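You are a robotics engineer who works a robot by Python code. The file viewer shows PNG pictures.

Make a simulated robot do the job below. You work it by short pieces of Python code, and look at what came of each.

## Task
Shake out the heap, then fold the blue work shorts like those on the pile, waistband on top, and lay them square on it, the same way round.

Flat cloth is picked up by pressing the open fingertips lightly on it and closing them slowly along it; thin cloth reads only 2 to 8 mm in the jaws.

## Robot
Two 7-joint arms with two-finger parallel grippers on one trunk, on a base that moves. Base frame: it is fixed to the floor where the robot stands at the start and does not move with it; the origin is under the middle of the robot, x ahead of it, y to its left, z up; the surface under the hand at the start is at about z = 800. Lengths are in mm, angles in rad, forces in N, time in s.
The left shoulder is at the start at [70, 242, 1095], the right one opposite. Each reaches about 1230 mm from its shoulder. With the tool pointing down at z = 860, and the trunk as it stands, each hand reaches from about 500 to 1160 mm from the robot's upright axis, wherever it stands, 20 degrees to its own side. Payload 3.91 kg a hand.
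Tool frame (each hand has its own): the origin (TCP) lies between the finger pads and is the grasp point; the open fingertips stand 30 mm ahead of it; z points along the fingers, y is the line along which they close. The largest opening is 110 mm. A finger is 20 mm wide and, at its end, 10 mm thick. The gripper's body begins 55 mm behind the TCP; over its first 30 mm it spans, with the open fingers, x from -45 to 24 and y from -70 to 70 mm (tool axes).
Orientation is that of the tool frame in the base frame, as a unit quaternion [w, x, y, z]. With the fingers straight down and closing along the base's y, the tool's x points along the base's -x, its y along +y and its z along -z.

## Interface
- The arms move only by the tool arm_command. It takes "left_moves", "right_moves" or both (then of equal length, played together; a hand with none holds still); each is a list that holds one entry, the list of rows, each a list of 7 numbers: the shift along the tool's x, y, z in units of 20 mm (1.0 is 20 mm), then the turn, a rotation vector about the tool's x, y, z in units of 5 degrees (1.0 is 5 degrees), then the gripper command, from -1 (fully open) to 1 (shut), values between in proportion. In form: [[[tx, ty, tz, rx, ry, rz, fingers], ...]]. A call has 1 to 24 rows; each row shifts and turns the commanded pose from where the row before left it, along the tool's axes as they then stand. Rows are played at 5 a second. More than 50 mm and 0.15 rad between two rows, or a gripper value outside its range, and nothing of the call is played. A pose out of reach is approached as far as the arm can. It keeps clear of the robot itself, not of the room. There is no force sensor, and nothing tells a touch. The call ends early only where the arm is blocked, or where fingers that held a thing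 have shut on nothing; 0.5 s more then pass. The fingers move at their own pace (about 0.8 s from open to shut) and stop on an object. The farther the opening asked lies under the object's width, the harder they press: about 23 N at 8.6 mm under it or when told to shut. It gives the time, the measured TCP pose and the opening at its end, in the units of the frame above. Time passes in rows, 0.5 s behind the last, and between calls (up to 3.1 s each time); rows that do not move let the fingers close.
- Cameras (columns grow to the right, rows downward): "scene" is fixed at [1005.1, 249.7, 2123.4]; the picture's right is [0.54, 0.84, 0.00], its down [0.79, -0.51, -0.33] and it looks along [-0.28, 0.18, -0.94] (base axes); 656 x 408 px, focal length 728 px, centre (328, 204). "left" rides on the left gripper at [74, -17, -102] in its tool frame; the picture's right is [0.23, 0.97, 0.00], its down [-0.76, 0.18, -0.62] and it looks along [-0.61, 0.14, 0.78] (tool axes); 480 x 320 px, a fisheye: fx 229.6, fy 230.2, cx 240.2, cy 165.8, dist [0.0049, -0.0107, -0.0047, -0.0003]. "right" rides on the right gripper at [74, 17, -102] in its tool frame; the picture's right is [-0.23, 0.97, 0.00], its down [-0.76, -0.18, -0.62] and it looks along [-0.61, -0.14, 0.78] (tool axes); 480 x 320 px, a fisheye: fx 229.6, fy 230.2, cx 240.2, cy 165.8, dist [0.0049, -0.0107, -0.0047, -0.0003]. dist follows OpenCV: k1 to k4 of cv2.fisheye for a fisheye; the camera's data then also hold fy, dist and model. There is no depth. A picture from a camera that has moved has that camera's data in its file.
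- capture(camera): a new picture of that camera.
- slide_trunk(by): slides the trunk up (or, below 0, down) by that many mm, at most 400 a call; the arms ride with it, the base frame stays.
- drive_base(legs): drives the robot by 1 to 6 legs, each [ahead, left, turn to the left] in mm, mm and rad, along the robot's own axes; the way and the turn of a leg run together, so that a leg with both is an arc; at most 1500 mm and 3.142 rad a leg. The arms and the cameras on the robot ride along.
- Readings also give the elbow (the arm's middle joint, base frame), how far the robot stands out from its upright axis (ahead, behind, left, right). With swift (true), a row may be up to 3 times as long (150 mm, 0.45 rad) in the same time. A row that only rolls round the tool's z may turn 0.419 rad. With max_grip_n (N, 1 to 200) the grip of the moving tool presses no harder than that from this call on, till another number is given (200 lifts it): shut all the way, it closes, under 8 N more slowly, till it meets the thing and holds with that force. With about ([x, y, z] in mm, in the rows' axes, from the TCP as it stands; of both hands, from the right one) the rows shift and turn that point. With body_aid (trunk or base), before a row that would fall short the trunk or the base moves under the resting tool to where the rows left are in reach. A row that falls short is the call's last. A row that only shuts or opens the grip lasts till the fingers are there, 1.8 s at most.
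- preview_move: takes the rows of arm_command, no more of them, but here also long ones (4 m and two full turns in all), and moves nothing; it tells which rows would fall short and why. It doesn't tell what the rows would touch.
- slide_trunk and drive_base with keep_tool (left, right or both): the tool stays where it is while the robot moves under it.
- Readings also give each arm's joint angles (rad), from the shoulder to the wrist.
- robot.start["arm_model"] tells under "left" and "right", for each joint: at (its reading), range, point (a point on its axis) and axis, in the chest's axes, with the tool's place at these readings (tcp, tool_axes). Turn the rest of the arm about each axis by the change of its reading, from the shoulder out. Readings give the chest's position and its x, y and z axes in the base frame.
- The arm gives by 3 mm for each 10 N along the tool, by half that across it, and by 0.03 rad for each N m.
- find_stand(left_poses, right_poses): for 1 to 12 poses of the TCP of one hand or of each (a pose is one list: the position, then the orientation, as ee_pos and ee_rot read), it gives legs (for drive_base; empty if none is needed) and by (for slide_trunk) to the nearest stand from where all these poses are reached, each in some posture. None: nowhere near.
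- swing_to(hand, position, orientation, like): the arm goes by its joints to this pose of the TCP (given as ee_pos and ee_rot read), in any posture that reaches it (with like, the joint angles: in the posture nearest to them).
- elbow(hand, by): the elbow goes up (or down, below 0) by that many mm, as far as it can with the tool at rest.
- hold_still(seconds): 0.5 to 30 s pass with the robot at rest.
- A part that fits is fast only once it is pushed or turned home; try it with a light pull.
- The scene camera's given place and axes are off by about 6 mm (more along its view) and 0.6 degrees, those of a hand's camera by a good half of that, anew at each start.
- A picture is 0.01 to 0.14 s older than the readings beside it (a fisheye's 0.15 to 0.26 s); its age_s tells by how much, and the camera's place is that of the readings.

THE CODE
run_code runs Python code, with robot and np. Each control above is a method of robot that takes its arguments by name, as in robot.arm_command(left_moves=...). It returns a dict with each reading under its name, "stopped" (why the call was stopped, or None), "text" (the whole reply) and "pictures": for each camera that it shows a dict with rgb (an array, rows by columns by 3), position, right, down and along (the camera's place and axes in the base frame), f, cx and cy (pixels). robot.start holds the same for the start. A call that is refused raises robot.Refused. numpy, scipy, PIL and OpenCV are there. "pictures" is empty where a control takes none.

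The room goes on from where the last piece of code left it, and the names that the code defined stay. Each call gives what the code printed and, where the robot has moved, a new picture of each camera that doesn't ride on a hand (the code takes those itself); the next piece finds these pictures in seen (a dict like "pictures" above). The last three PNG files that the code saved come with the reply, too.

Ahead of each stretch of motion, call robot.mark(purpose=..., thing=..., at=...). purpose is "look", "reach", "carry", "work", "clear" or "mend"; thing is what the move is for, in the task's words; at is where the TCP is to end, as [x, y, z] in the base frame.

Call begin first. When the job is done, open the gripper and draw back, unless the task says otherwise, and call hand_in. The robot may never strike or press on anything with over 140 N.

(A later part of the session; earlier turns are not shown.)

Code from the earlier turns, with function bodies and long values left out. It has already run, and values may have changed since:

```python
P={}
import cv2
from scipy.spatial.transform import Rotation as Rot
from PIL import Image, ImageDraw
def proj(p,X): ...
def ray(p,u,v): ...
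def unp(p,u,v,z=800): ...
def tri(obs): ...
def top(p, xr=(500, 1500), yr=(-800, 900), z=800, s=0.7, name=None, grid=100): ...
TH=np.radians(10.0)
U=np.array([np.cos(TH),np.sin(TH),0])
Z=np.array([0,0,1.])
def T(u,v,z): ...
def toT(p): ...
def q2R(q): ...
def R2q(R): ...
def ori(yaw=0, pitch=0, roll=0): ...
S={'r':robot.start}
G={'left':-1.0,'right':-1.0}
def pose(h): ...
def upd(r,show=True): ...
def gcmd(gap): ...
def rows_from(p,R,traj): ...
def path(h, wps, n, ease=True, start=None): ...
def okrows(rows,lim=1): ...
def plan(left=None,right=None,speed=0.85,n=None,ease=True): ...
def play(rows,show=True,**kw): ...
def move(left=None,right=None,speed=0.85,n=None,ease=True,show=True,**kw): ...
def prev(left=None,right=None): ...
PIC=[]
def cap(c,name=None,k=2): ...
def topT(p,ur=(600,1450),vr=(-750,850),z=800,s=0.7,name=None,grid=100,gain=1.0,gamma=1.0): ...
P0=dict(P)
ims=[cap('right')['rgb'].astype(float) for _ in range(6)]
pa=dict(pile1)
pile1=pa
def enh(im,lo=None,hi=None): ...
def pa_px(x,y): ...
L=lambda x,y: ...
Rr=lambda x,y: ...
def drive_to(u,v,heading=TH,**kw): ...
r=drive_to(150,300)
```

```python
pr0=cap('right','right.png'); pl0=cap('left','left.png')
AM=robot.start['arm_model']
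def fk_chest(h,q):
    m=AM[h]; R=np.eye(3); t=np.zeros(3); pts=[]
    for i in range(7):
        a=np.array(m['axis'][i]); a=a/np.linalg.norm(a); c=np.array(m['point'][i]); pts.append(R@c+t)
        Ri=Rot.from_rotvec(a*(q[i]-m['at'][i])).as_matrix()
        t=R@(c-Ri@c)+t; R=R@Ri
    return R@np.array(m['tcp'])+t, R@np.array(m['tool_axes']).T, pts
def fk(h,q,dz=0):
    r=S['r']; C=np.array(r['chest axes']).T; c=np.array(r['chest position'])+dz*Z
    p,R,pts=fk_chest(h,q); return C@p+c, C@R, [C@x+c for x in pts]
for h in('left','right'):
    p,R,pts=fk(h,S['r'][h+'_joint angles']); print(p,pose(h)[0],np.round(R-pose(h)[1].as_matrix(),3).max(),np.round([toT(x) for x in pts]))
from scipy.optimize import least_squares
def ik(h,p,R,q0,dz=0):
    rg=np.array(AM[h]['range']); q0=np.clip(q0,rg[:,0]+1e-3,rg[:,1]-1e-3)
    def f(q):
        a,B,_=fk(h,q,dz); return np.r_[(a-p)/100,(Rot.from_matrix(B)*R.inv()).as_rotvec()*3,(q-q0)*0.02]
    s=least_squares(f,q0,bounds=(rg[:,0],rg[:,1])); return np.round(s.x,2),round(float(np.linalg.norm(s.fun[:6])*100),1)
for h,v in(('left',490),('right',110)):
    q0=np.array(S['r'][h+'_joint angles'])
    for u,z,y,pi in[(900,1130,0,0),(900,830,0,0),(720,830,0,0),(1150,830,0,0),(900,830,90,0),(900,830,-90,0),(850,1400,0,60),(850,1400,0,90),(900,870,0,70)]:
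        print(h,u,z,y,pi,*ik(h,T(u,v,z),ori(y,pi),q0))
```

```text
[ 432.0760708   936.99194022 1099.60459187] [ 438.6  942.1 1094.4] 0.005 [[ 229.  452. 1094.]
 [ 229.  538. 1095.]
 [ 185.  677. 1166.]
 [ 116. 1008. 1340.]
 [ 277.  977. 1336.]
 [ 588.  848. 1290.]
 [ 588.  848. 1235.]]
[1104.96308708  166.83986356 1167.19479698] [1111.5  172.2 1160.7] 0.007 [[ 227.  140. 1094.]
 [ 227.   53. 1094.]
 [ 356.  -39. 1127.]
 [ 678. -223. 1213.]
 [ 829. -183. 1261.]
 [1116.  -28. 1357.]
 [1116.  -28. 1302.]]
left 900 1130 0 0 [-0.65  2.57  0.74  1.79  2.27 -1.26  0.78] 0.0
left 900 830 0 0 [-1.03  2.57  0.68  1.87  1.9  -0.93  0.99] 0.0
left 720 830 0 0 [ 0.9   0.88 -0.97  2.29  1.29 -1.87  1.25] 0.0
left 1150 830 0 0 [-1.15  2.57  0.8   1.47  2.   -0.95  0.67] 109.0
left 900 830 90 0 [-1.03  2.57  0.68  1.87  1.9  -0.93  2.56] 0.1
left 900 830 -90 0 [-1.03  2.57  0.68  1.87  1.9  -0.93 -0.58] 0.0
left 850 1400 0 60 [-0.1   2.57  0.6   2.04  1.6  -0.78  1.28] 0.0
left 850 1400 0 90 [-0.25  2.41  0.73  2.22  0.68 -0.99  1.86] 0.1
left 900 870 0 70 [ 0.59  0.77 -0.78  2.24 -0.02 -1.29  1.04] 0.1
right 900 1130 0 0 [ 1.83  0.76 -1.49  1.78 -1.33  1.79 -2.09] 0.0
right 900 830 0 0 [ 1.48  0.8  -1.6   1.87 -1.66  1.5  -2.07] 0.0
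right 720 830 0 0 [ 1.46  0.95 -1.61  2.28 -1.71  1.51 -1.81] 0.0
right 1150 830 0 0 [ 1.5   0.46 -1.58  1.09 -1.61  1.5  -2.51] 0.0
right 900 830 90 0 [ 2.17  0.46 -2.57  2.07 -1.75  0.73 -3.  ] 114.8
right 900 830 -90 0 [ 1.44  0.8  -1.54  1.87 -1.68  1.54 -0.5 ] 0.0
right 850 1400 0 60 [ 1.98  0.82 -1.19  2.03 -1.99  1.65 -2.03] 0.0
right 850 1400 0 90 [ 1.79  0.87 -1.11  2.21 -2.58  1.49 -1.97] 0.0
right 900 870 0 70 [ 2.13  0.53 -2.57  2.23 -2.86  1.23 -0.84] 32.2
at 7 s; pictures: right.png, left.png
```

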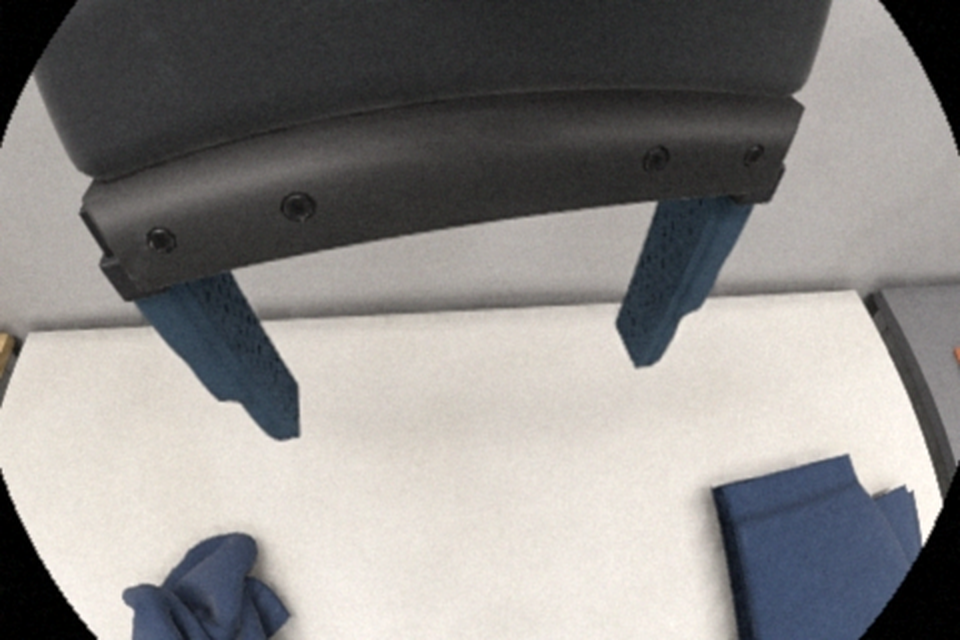

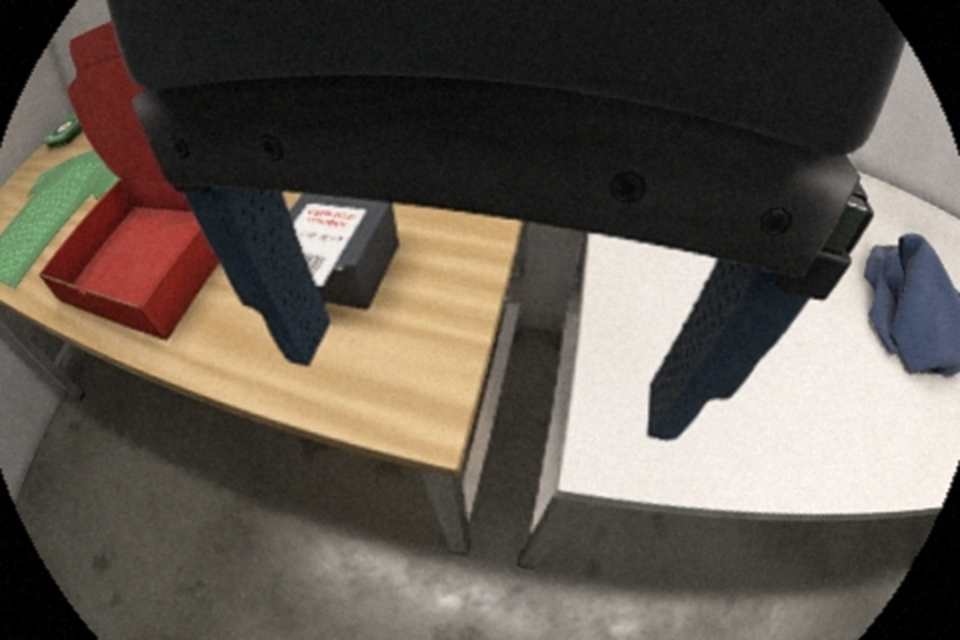

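```python
robot.mark(purpose='reach',thing='the heap of blue work shorts',at=T(920,380,1110).tolist())
r=move(left=[(T(920,380,1110),ori(-10))],right=[(T(960,90,1110),ori(10))])
def avg(c,n=4):
    ps=[robot.capture(camera=c)['pictures'][c] for _ in range(n)]
    p=dict(ps[-1]); p['rgb']=np.mean([x['rgb'] for x in ps],0).round().astype(np.uint8); P[c]=p; PIC.append(p); return p
def view(p,center,fov=50,size=900,name=None,gain=1.0,gamma=1.0,up=None):
    # pinhole view from this camera toward a point
    a=np.array(center,float)-p['position']; a/=np.linalg.norm(a)
    up=(U+Z*1.0) if up is None else up
    rgt=np.cross(a,up); rgt/=np.linalg.norm(rgt); dn=np.cross(a,rgt); f=size/2/np.tan(np.radians(fov/2))
    jj,ii=np.meshgrid(np.arange(size),np.arange(size))
    X=p['position']+100*(a+((jj-size/2)/f)[...,None]*rgt+((ii-size/2)/f)[...,None]*dn)
    uv=proj(p,X).astype(np.float32); o=cv2.remap(p['rgb'],uv[...,0],uv[...,1],cv2.INTER_CUBIC)
    o=(np.clip((o/255.*gain),0,1)**gamma*255).astype(np.uint8)
    if name: Image.fromarray(o).save(name)
    return dict(rgb=o,position=p['position'],right=rgt,down=dn,along=a,f=f,cx=size/2,cy=size/2)
pl1=avg('left'); pr1=avg('right'); ps1=avg('scene')
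vl=view(pl1,T(990,235,840),55,name='a.png',gain=2.0); vr=view(pr1,T(990,235,840),55,name='b.png',gain=2.0); vs=view(ps1,T(990,235,840),17,name='c.png',gain=2.0)
```

```text
t 10.9 stopped: None base [102.9, 323.1, 0.167] chest z 1093.8
  left T [ 919.8  378.8 1110.7] z [ 0. -0. -1.] y [ 0.17  0.99 -0.  ] gap 110.0 q [-1.1   2.55  1.35  1.74  1.95 -1.55  0.93]
  right T [ 960.4   89.5 1109.2] z [ 0. -0. -1.] y [-0.17  0.98 -0.  ] gap 110.0 q [ 1.78  0.74 -1.46  1.67 -1.4   1.8  -2.36]
at 11 s; pictures: scene, a.png, b.png, c.png
```

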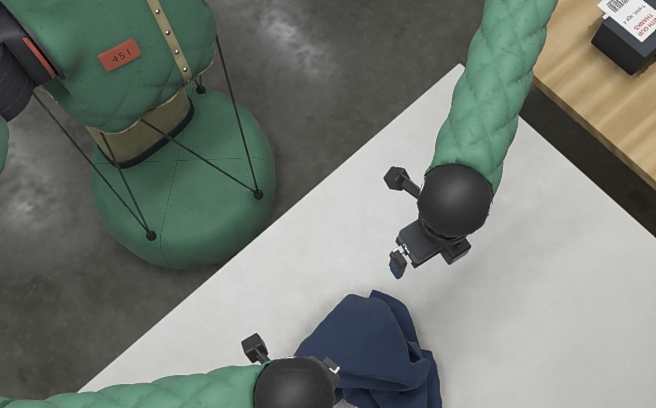

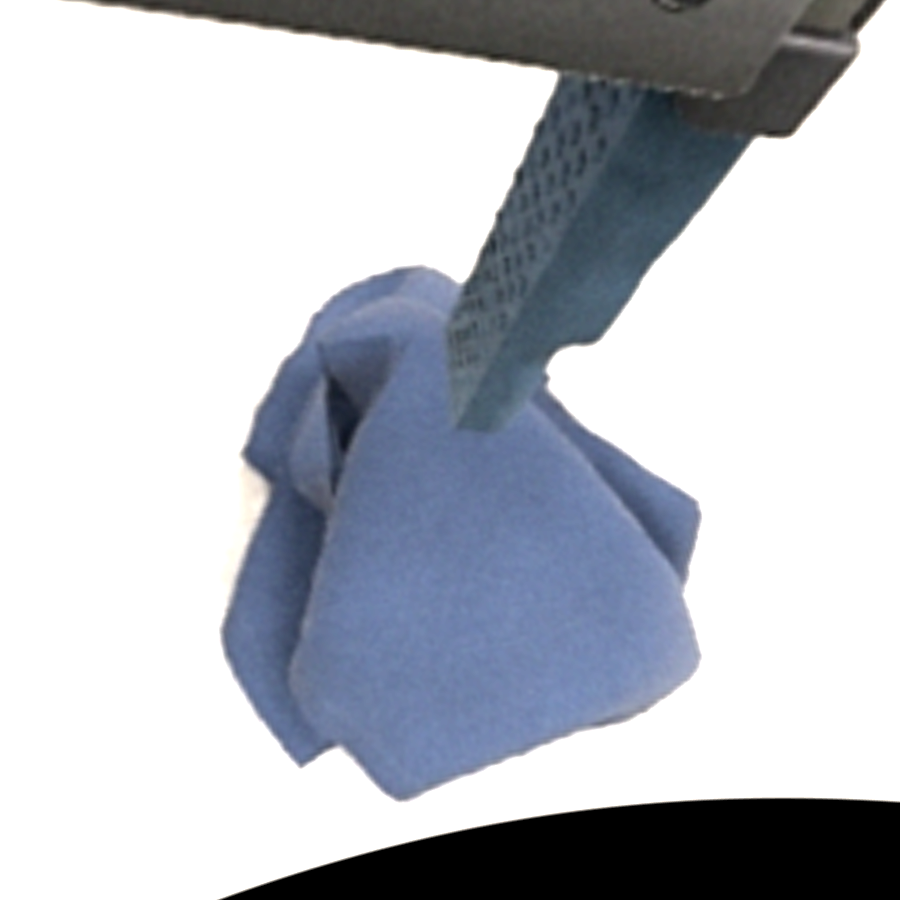

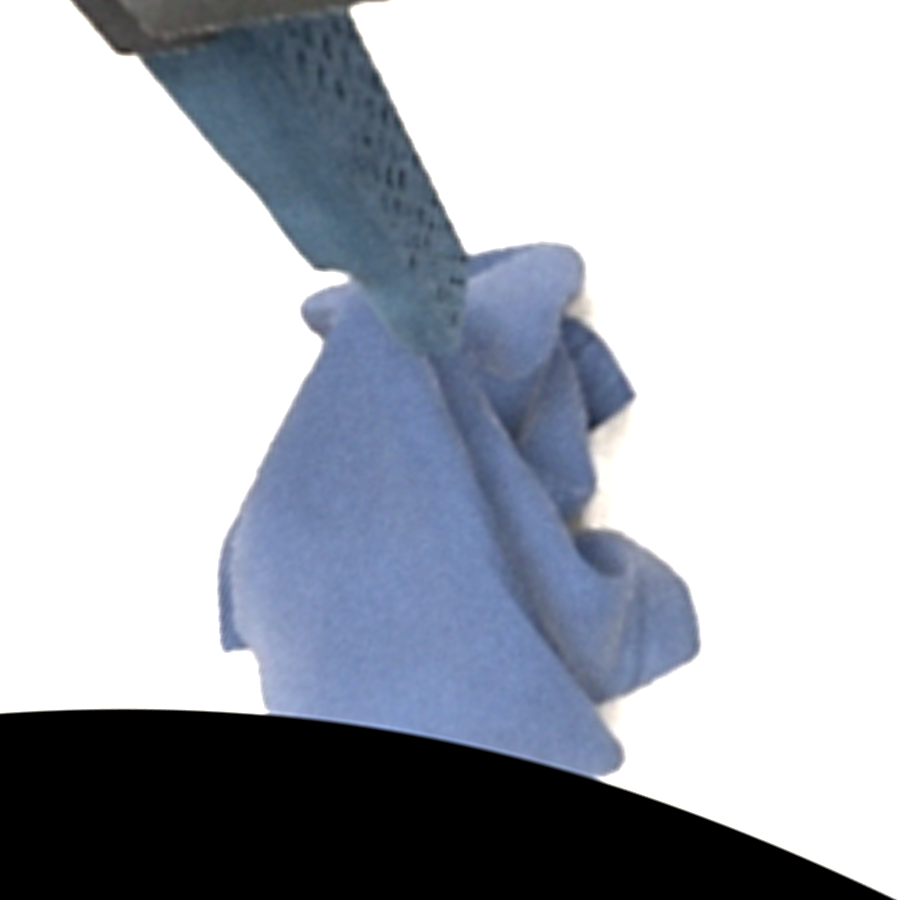

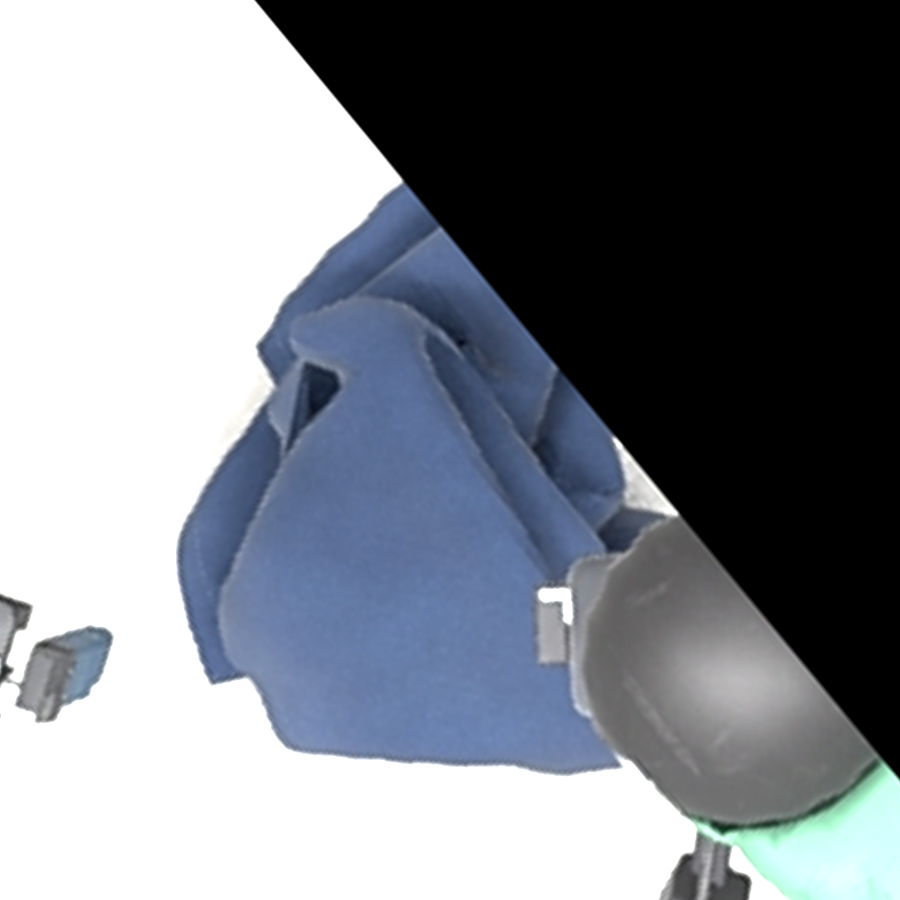

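```python
pr1=avg('right',12); pl1=avg('left',12)
def enh(a,name=None,plo=1,phi=99.5):
    a=np.asarray(a).astype(float); g=a.mean(2)
    m=(a[...,2]>1.3*a[...,0])&(a[...,2]>1.22*a[...,1])&(g>15)
    lo=np.percentile(g[m],plo); hi=np.percentile(g[m],phi)
    o=np.clip((g-lo)/(hi-lo)*0.85+0.03,0,1)
    im=Image.fromarray((o*255).astype(np.uint8))
    if name: im.save(name)
    return im
vr=view(pr1,T(990,175,830),36); enh(vr['rgb'],'a.png')
vs=view(P0['scene'],T(970,230,830),15); enh(vs['rgb'],'b.png')
v0=view(pr0,T(1060,230,830),36); enh(v0['rgb'],'c.png')
```

```text
at 11 s; pictures: a.png, b.png, c.png
```

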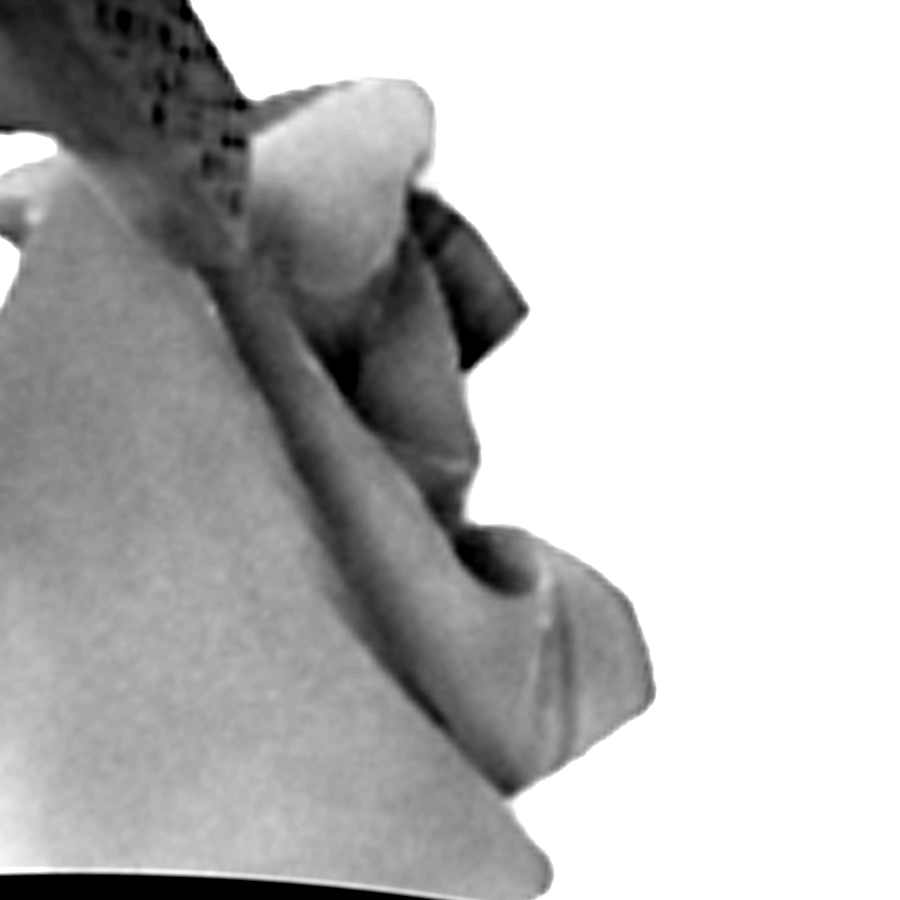

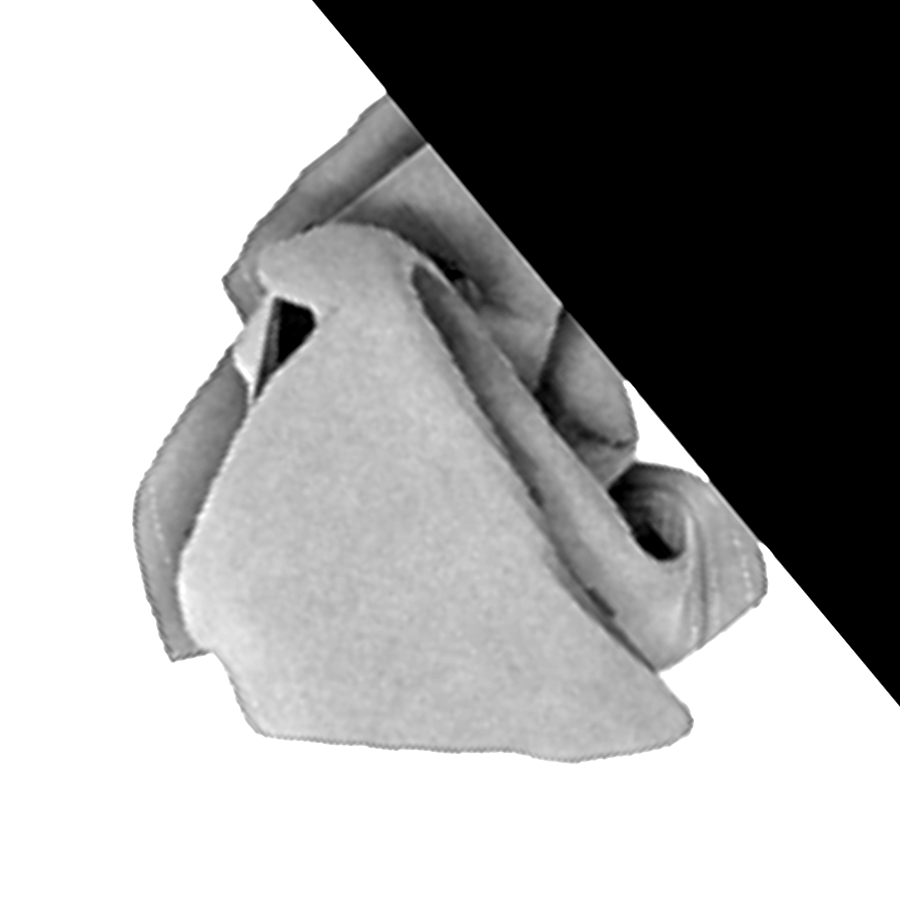

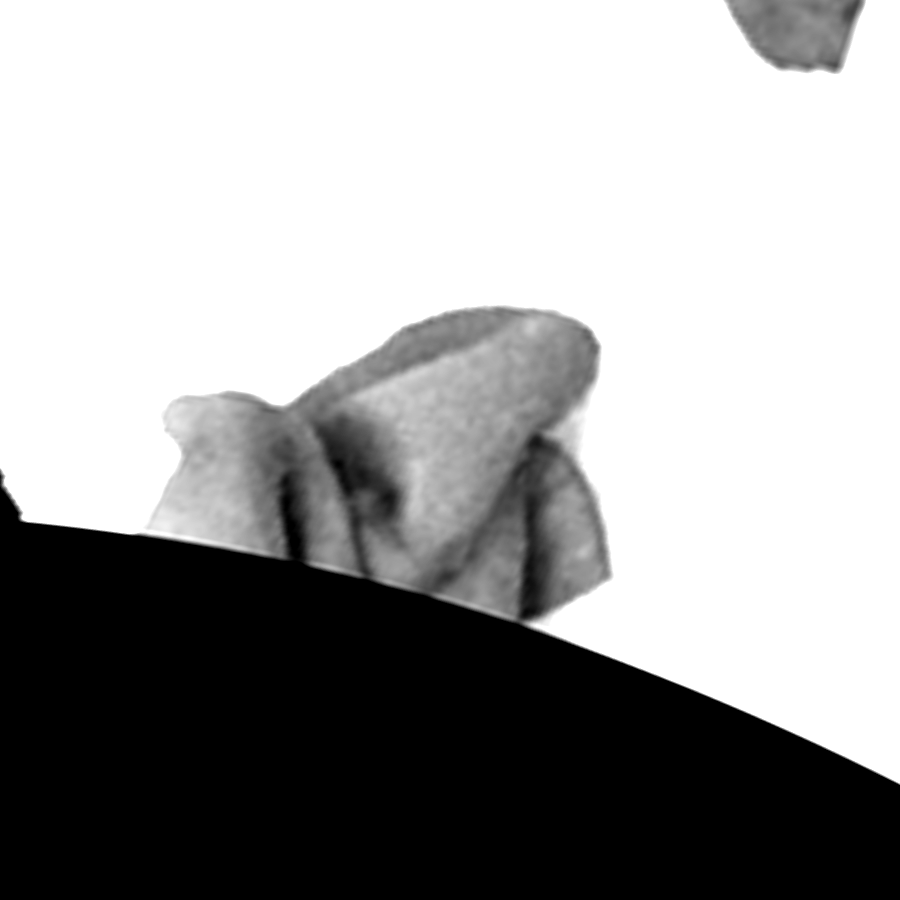

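```python
for nm,a,b in[('corner',(654,700),(766,596)),('seam end',(566,765),(697,647)),('seam top',(548,590),(695,545)),('tip near right',(552,875),(692,722)),('curl',(500,527),(665,464)),('hole',(520,595),(668,560))]:
    X,e=tri([(vr,*a),(vs,*b)]); print(nm,np.round(toT(X)),e)
vl=view(pl1,T(990,235,840),55); vs2=vs
for nm,a,b in[('hemcorner',(301,766),(173,659)),('far left',(243,455),(224,281)),('near',(402,800),(262,736)),('peak',(318,342),(260,270))]:
    X,e=tri([(vl,*a),(vs,*b)]); print(nm,np.round(toT(X)),e)
X,e=tri([(vl,698,503),(vr,654,700)]);print('corner l/r',np.round(toT(X)),e)
X,e=tri([(vl,699,660),(vr,552,875)]);print('tip l/r',np.round(toT(X)),e)
X,e=tri([(v0,611,576),(vr,528,311)]);print('far corner',np.round(toT(X)),e)
topT(pr1,ur=(840,1100),vr=(50,310),z=830,s=3.5,grid=20,gain=2,name='a.png')
topT(P0['scene'],ur=(840,1100),vr=(50,310),z=830,s=3.5,grid=20,gain=2,name='b.png')
vl2=view(pl1,T(930,130,830),25); enh(vl2['rgb'],'c.png')
```

```text
corner [929. 106. 810.] [array([8.4, 0.7]), array([-6.1, -0.4])]
seam end [907. 128. 823.] [array([ 4.8, -0.7]), array([-3.4,  0.6])]
seam top [948. 134. 862.] [array([11.3, -1.7]), array([-7.8,  1.3])]
tip near right [879. 127. 830.] [array([ 7.4, -2.3]), array([-5.1,  1.7])]
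curl [973. 154. 820.] [array([17.9, -4.2]), array([-13.6,   3.4])]
hole [943. 141. 877.] [array([ 4.3, -0.8]), array([-2.9,  0.6])]
hemcorner [869. 330. 802.] [array([-5.2, -6. ]), array([3.3, 8.1])]
far left [1021.  330.  797.] [array([-3.7, -1.9]), array([3.9, 3.5])]
near [845. 291. 810.] [array([-4.4, -7.1]), array([1.8, 8.9])]
peak [1029.  300.  891.] [array([-1.9, -1.1]), array([1.9, 1.7])]
corner l/r [934. 109. 839.] [array([ 6.8, 13.8]), array([ -2.3, -29.9])]
tip l/r [872. 129. 819.] [array([ -4.7, -10.2]), array([-0.8, 20.8])]
far corner [1045.  163.  806.] [array([0.1, 0.2]), array([-0.2, -0.1])]
at 11 s; pictures: a.png, b.png, c.png
```

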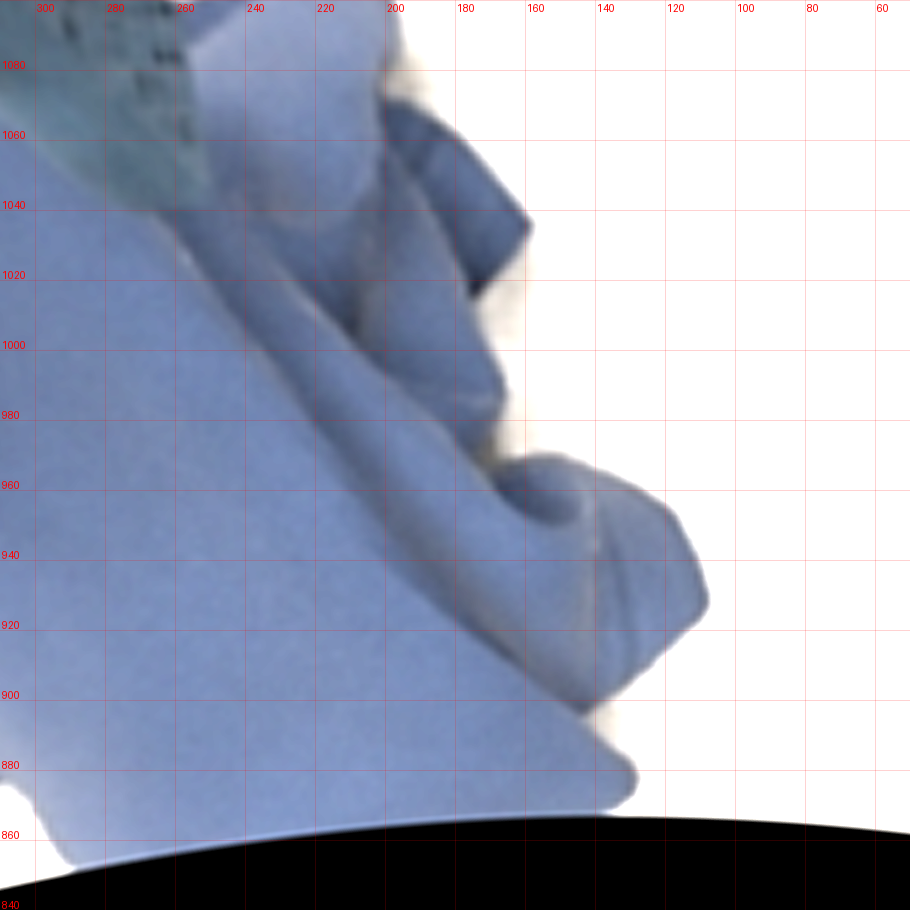

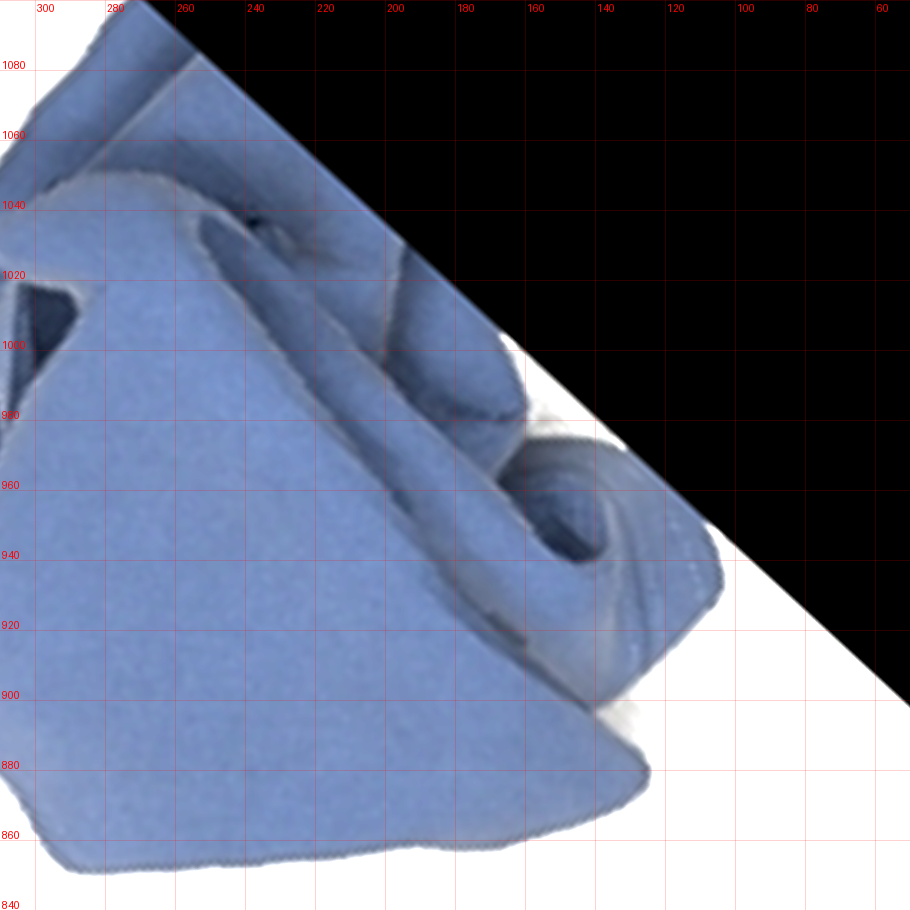

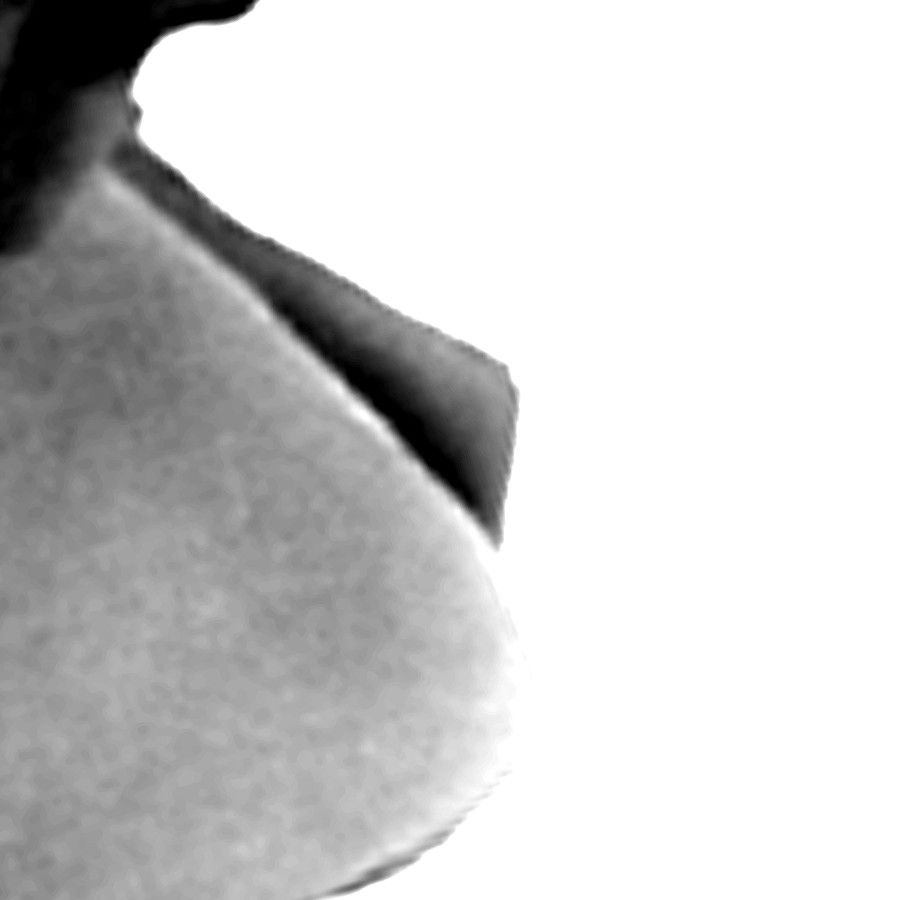

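```python
w=[(T(945,10,935),ori(0,0,45),gcmd(70))]
prev(right=w)
robot.mark(purpose='reach',thing='waistband corner of the shorts',at=w[0][0].tolist())
r=move(right=w)
pr2=avg('right',8)
v2=view(pr2,T(950,150,830),50,up=Z,name='a.png',gain=1.8); enh(v2['rgb'],'b.png')
```

```text
every row is in reach
t 13.7 stopped: None base [102.8, 323.1, 0.167] chest z 1093.9
  left T [ 919.8  378.2 1110.7] z [ 0. -0. -1.] y [ 0.17  0.99 -0.  ] gap 110.0 q [-1.1   2.54  1.35  1.74  1.95 -1.55  0.93]
  right T [943.7   9.5 935.7] z [-0.    0.71 -0.7 ] y [0.   0.7  0.71] gap 70.0 q [ 1.34  1.05 -1.29  1.74 -1.03  1.19 -2.58]
at 14 s; pictures: scene, a.png, b.png
```

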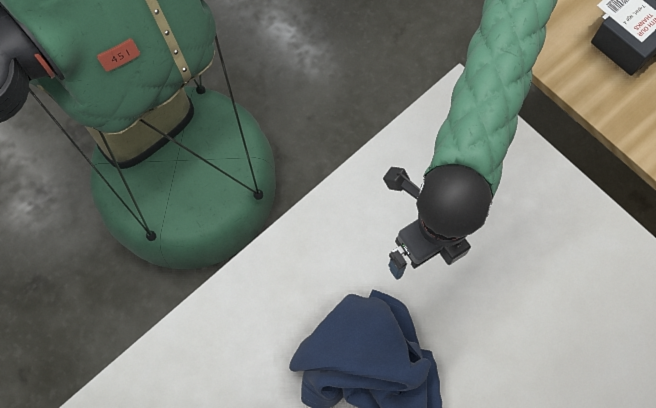

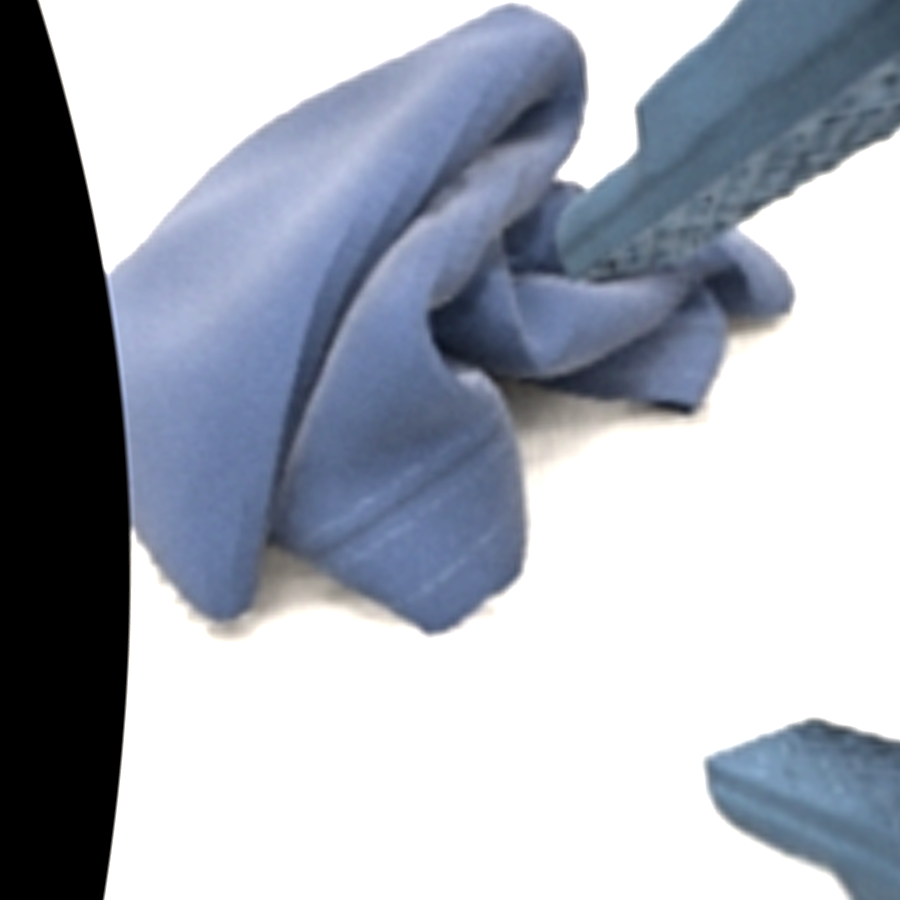

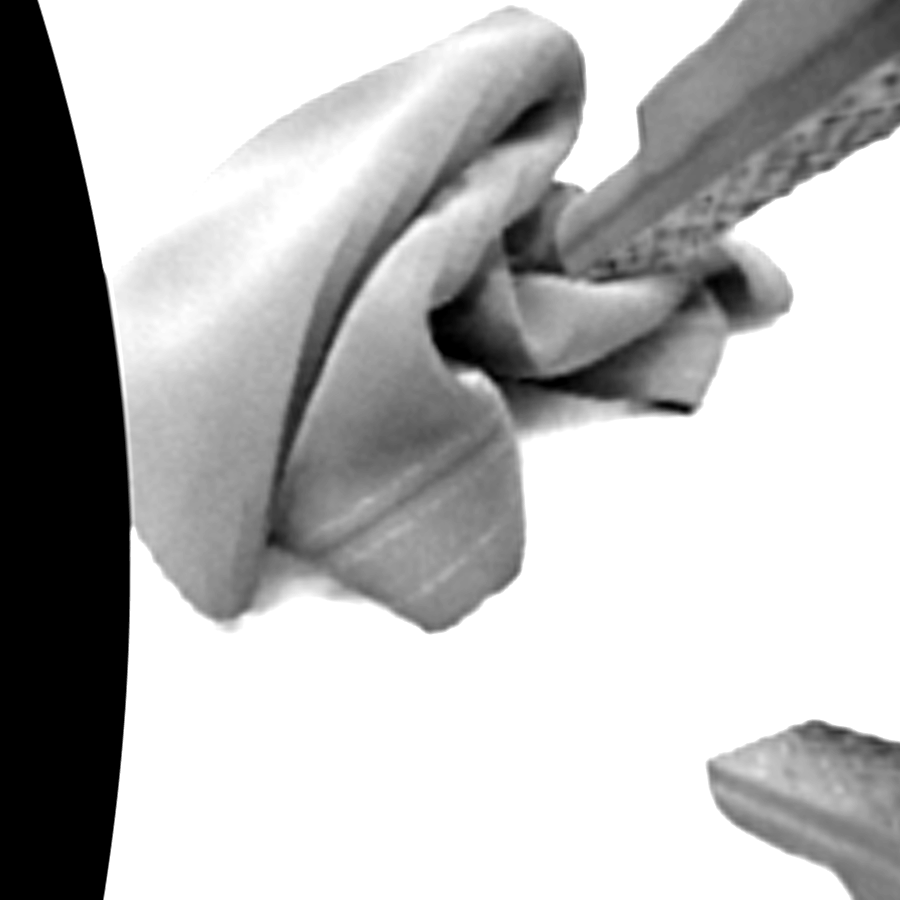

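```python
for nm,a,b in[('corner',(654,700),(435,633)),('corner2',(632,603),(522,572)),('seam end',(566,765),(318,557)),('seam top',(556,605),(495,432)),('side end',(510,797),(270,540)),('tip near right',(548,885),(228,620)),('far corner',(528,311),(695,411))]:
    X,e=tri([(vr,*a),(v2,*b)]); print(nm,np.round(toT(X)),e)
```

```text
corner [930. 109. 801.] [array([-0.6,  1.7]), array([ 1.9, -0.4])]
corner2 [958. 118. 805.] [array([ 2.3, -4.9]), array([-5.3,  0.8])]
seam end [905. 130. 822.] [array([-1.9,  7. ]), array([ 7. , -1.5])]
seam top [951. 134. 848.] [array([  9.1, -18.2]), array([-19.6,   2.4])]
side end [894. 144. 819.] [array([-1.6,  6.4]), array([ 6.2, -1.3])]
tip near right [875. 132. 806.] [array([ 0.5, -2.3]), array([-2.3,  0.5])]
far corner [1046.  162.  807.] [array([ 2.2, -3.4]), array([-3.7,  0.5])]
at 14 s; pictures: none, as the robot has not moved
```

```python
g=T(932,124,831); Rg=ori(-75)
w=[(T(932,112,925),Rg,gcmd(82)),(T(932,123,875),Rg),(g,Rg)]
prev(right=w)
robot.mark(purpose='reach',thing='waistband corner of the shorts',at=g.tolist())
r=move(right=w)
pr3=avg('right',3); cap('right','a.png'); view(avg('left'),T(950,150,830),40,name='b.png',gain=1.8);
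```

```text
every row is in reach
t 17.5 stopped: None base [102.8, 323.1, 0.167] chest z 1093.3
  left T [ 920.  379. 1111.] z [ 0. -0. -1.] y [ 0.17  0.99 -0.  ] gap 110.0 q [-1.1   2.55  1.35  1.74  1.95 -1.55  0.93]
  right T [932.  125.  831.6] z [-0.  0. -1.] y [ 0.97  0.26 -0.  ] gap 82.0 q [ 1.55  0.75 -1.67  1.81 -1.62  1.46 -0.78]
at 18 s; pictures: scene, a.png, b.png
```

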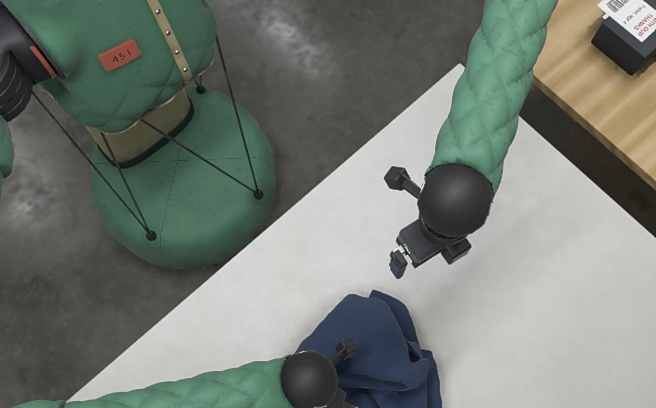

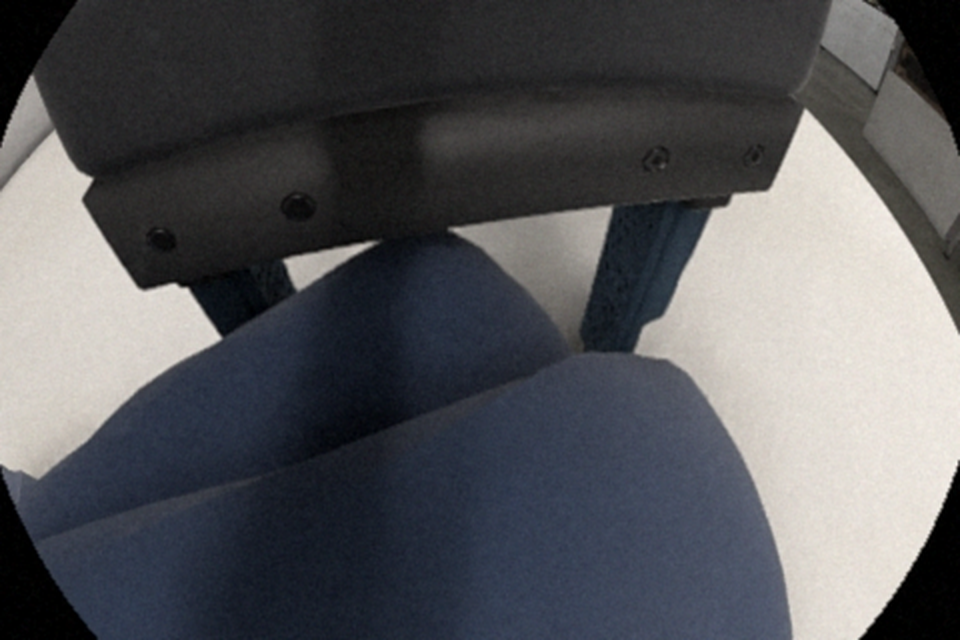

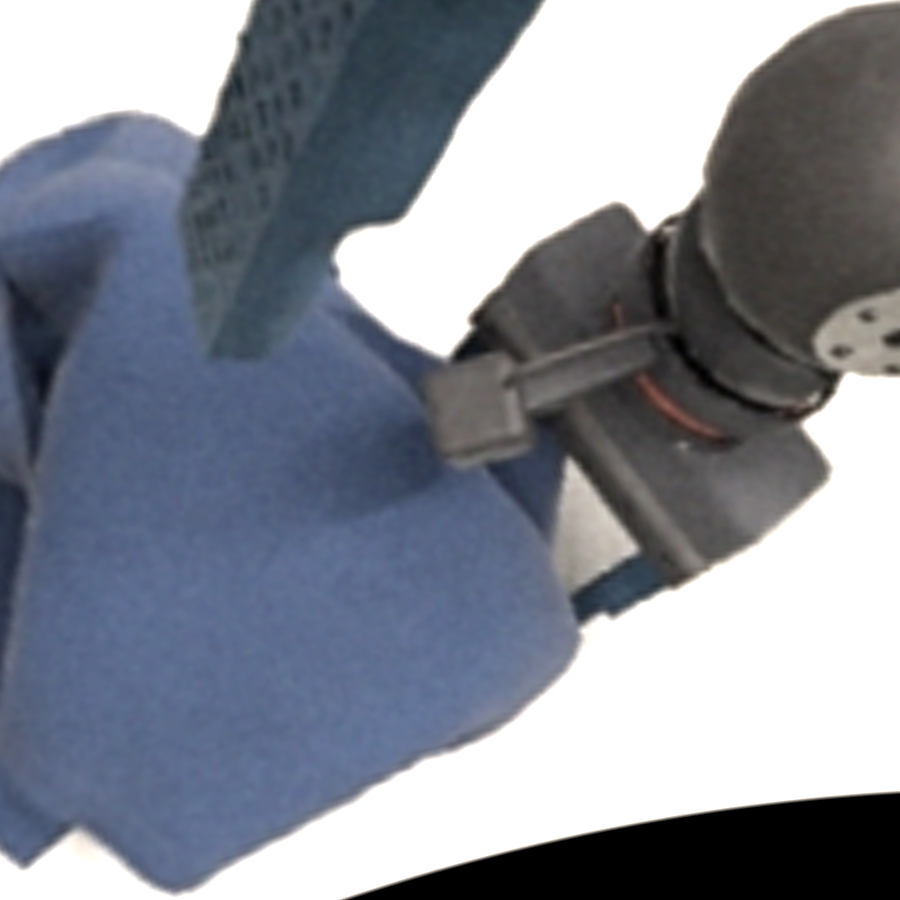

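```python
def grip(gl=None,gr=None,n=5,extra=1,**kw):
    rows={}
    for h,g in(('left',gl),('right',gr)):
        if g is None: continue
        gs=np.linspace(G[h],g,n+1)[1:].tolist()+[g]*extra
        rows[h]=[[0,0,0,0,0,0,float(x)] for x in gs]
    return play(rows,**kw)
robot.mark(purpose='work',thing='shake out the heap: take it by the waistband corner',at=T(930,130,960).tolist())
r=grip(gr=1,n=4,extra=0)
r=move(right=[(T(930,130,960),ori(-80,-10))],speed=0.7)
view(avg('left'),T(950,150,880),60,name='b.png',gain=1.8); cap('right','a.png')
prev(right=[(T(900,180,1250),ori(-90,-35)),(T(880,180,1520),ori(-90,-55))])
```

```text
t 20.1 stopped: None base [102.8, 323.1, 0.167] chest z 1093.4
  left T [ 919.9  378.9 1110.6] z [ 0. -0. -1.] y [ 0.17  0.99 -0.  ] gap 110.0 q [-1.1   2.55  1.35  1.74  1.95 -1.55  0.93]
  right T [932.3 124.9 832. ] z [-0.  0. -1.] y [0.97 0.25 0.  ] gap 7.6 q [ 1.55  0.75 -1.67  1.81 -1.62  1.46 -0.77]
t 21.7 stopped: None base [102.8, 323.1, 0.167] chest z 1088.4
  left T [ 919.9  378.5 1110.7] z [ 0. -0. -1.] y [ 0.17  0.99 -0.  ] gap 110.0 q [-1.09  2.55  1.35  1.74  1.96 -1.56  0.93]
  right T [929.9 130.  960. ] z [-0.03  0.17 -0.99] y [ 0.98  0.18 -0.  ] gap 7.5 q [ 1.65  0.79 -1.55  1.81 -1.39  1.5  -0.74]
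every row is in reach
at 22 s; pictures: scene, b.png, a.png
```

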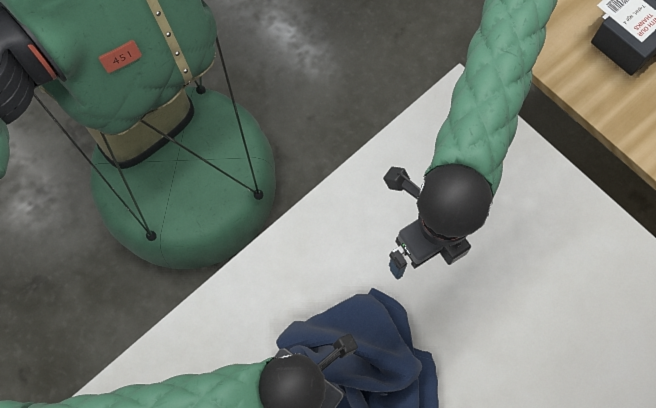

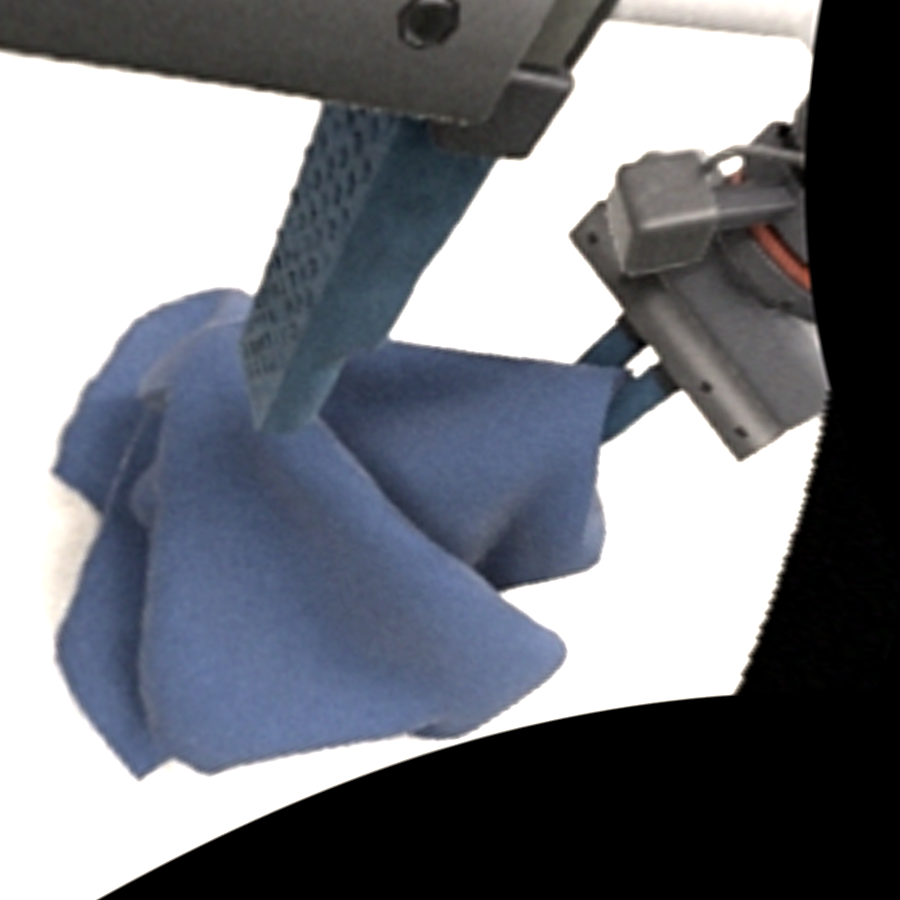

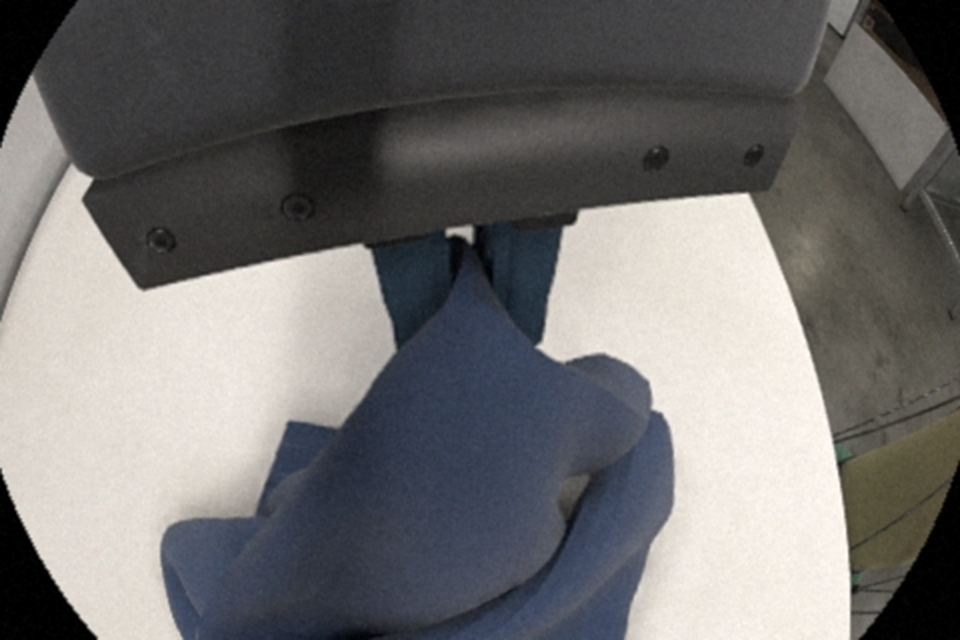

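```python
wr=[(T(915,150,1250),ori(-90,-30)),(T(890,150,1540),ori(-90,-50))]
wl=[(T(880,470,1140),ori(-40,30)),(T(830,500,1180),ori(-75,72))]
prev(left=wl,right=wr)
robot.mark(purpose='work',thing='shake out the heap: lift the shorts',at=wr[-1][0].tolist())
r=move(left=wl,right=wr,speed=0.8)
pl=avg('left',4); cap('left','a.png'); cap('right','c.png')
v=view(pl,T(890,160,1190),85,up=Z,name='b.png',gain=1.8)
```

```text
every row is in reach
t 26.8 stopped: None base [102.8, 323.1, 0.167] chest z 1087.7
  left T [ 829.2  499.8 1181.4] z [ 0.24 -0.92 -0.31] y [0.97 0.26 0.  ] gap 110.0 q [-1.02  1.93  1.26  2.1   2.65 -0.58 -0.87]
  right T [ 890.   150.9 1539.5] z [ 0.    0.77 -0.64] y [ 1.   -0.01 -0.  ] gap 7.3 q [ 2.04  0.63 -1.12  1.3  -0.79  1.6  -0.48]
at 31 s; pictures: scene, a.png, c.png, b.png
```

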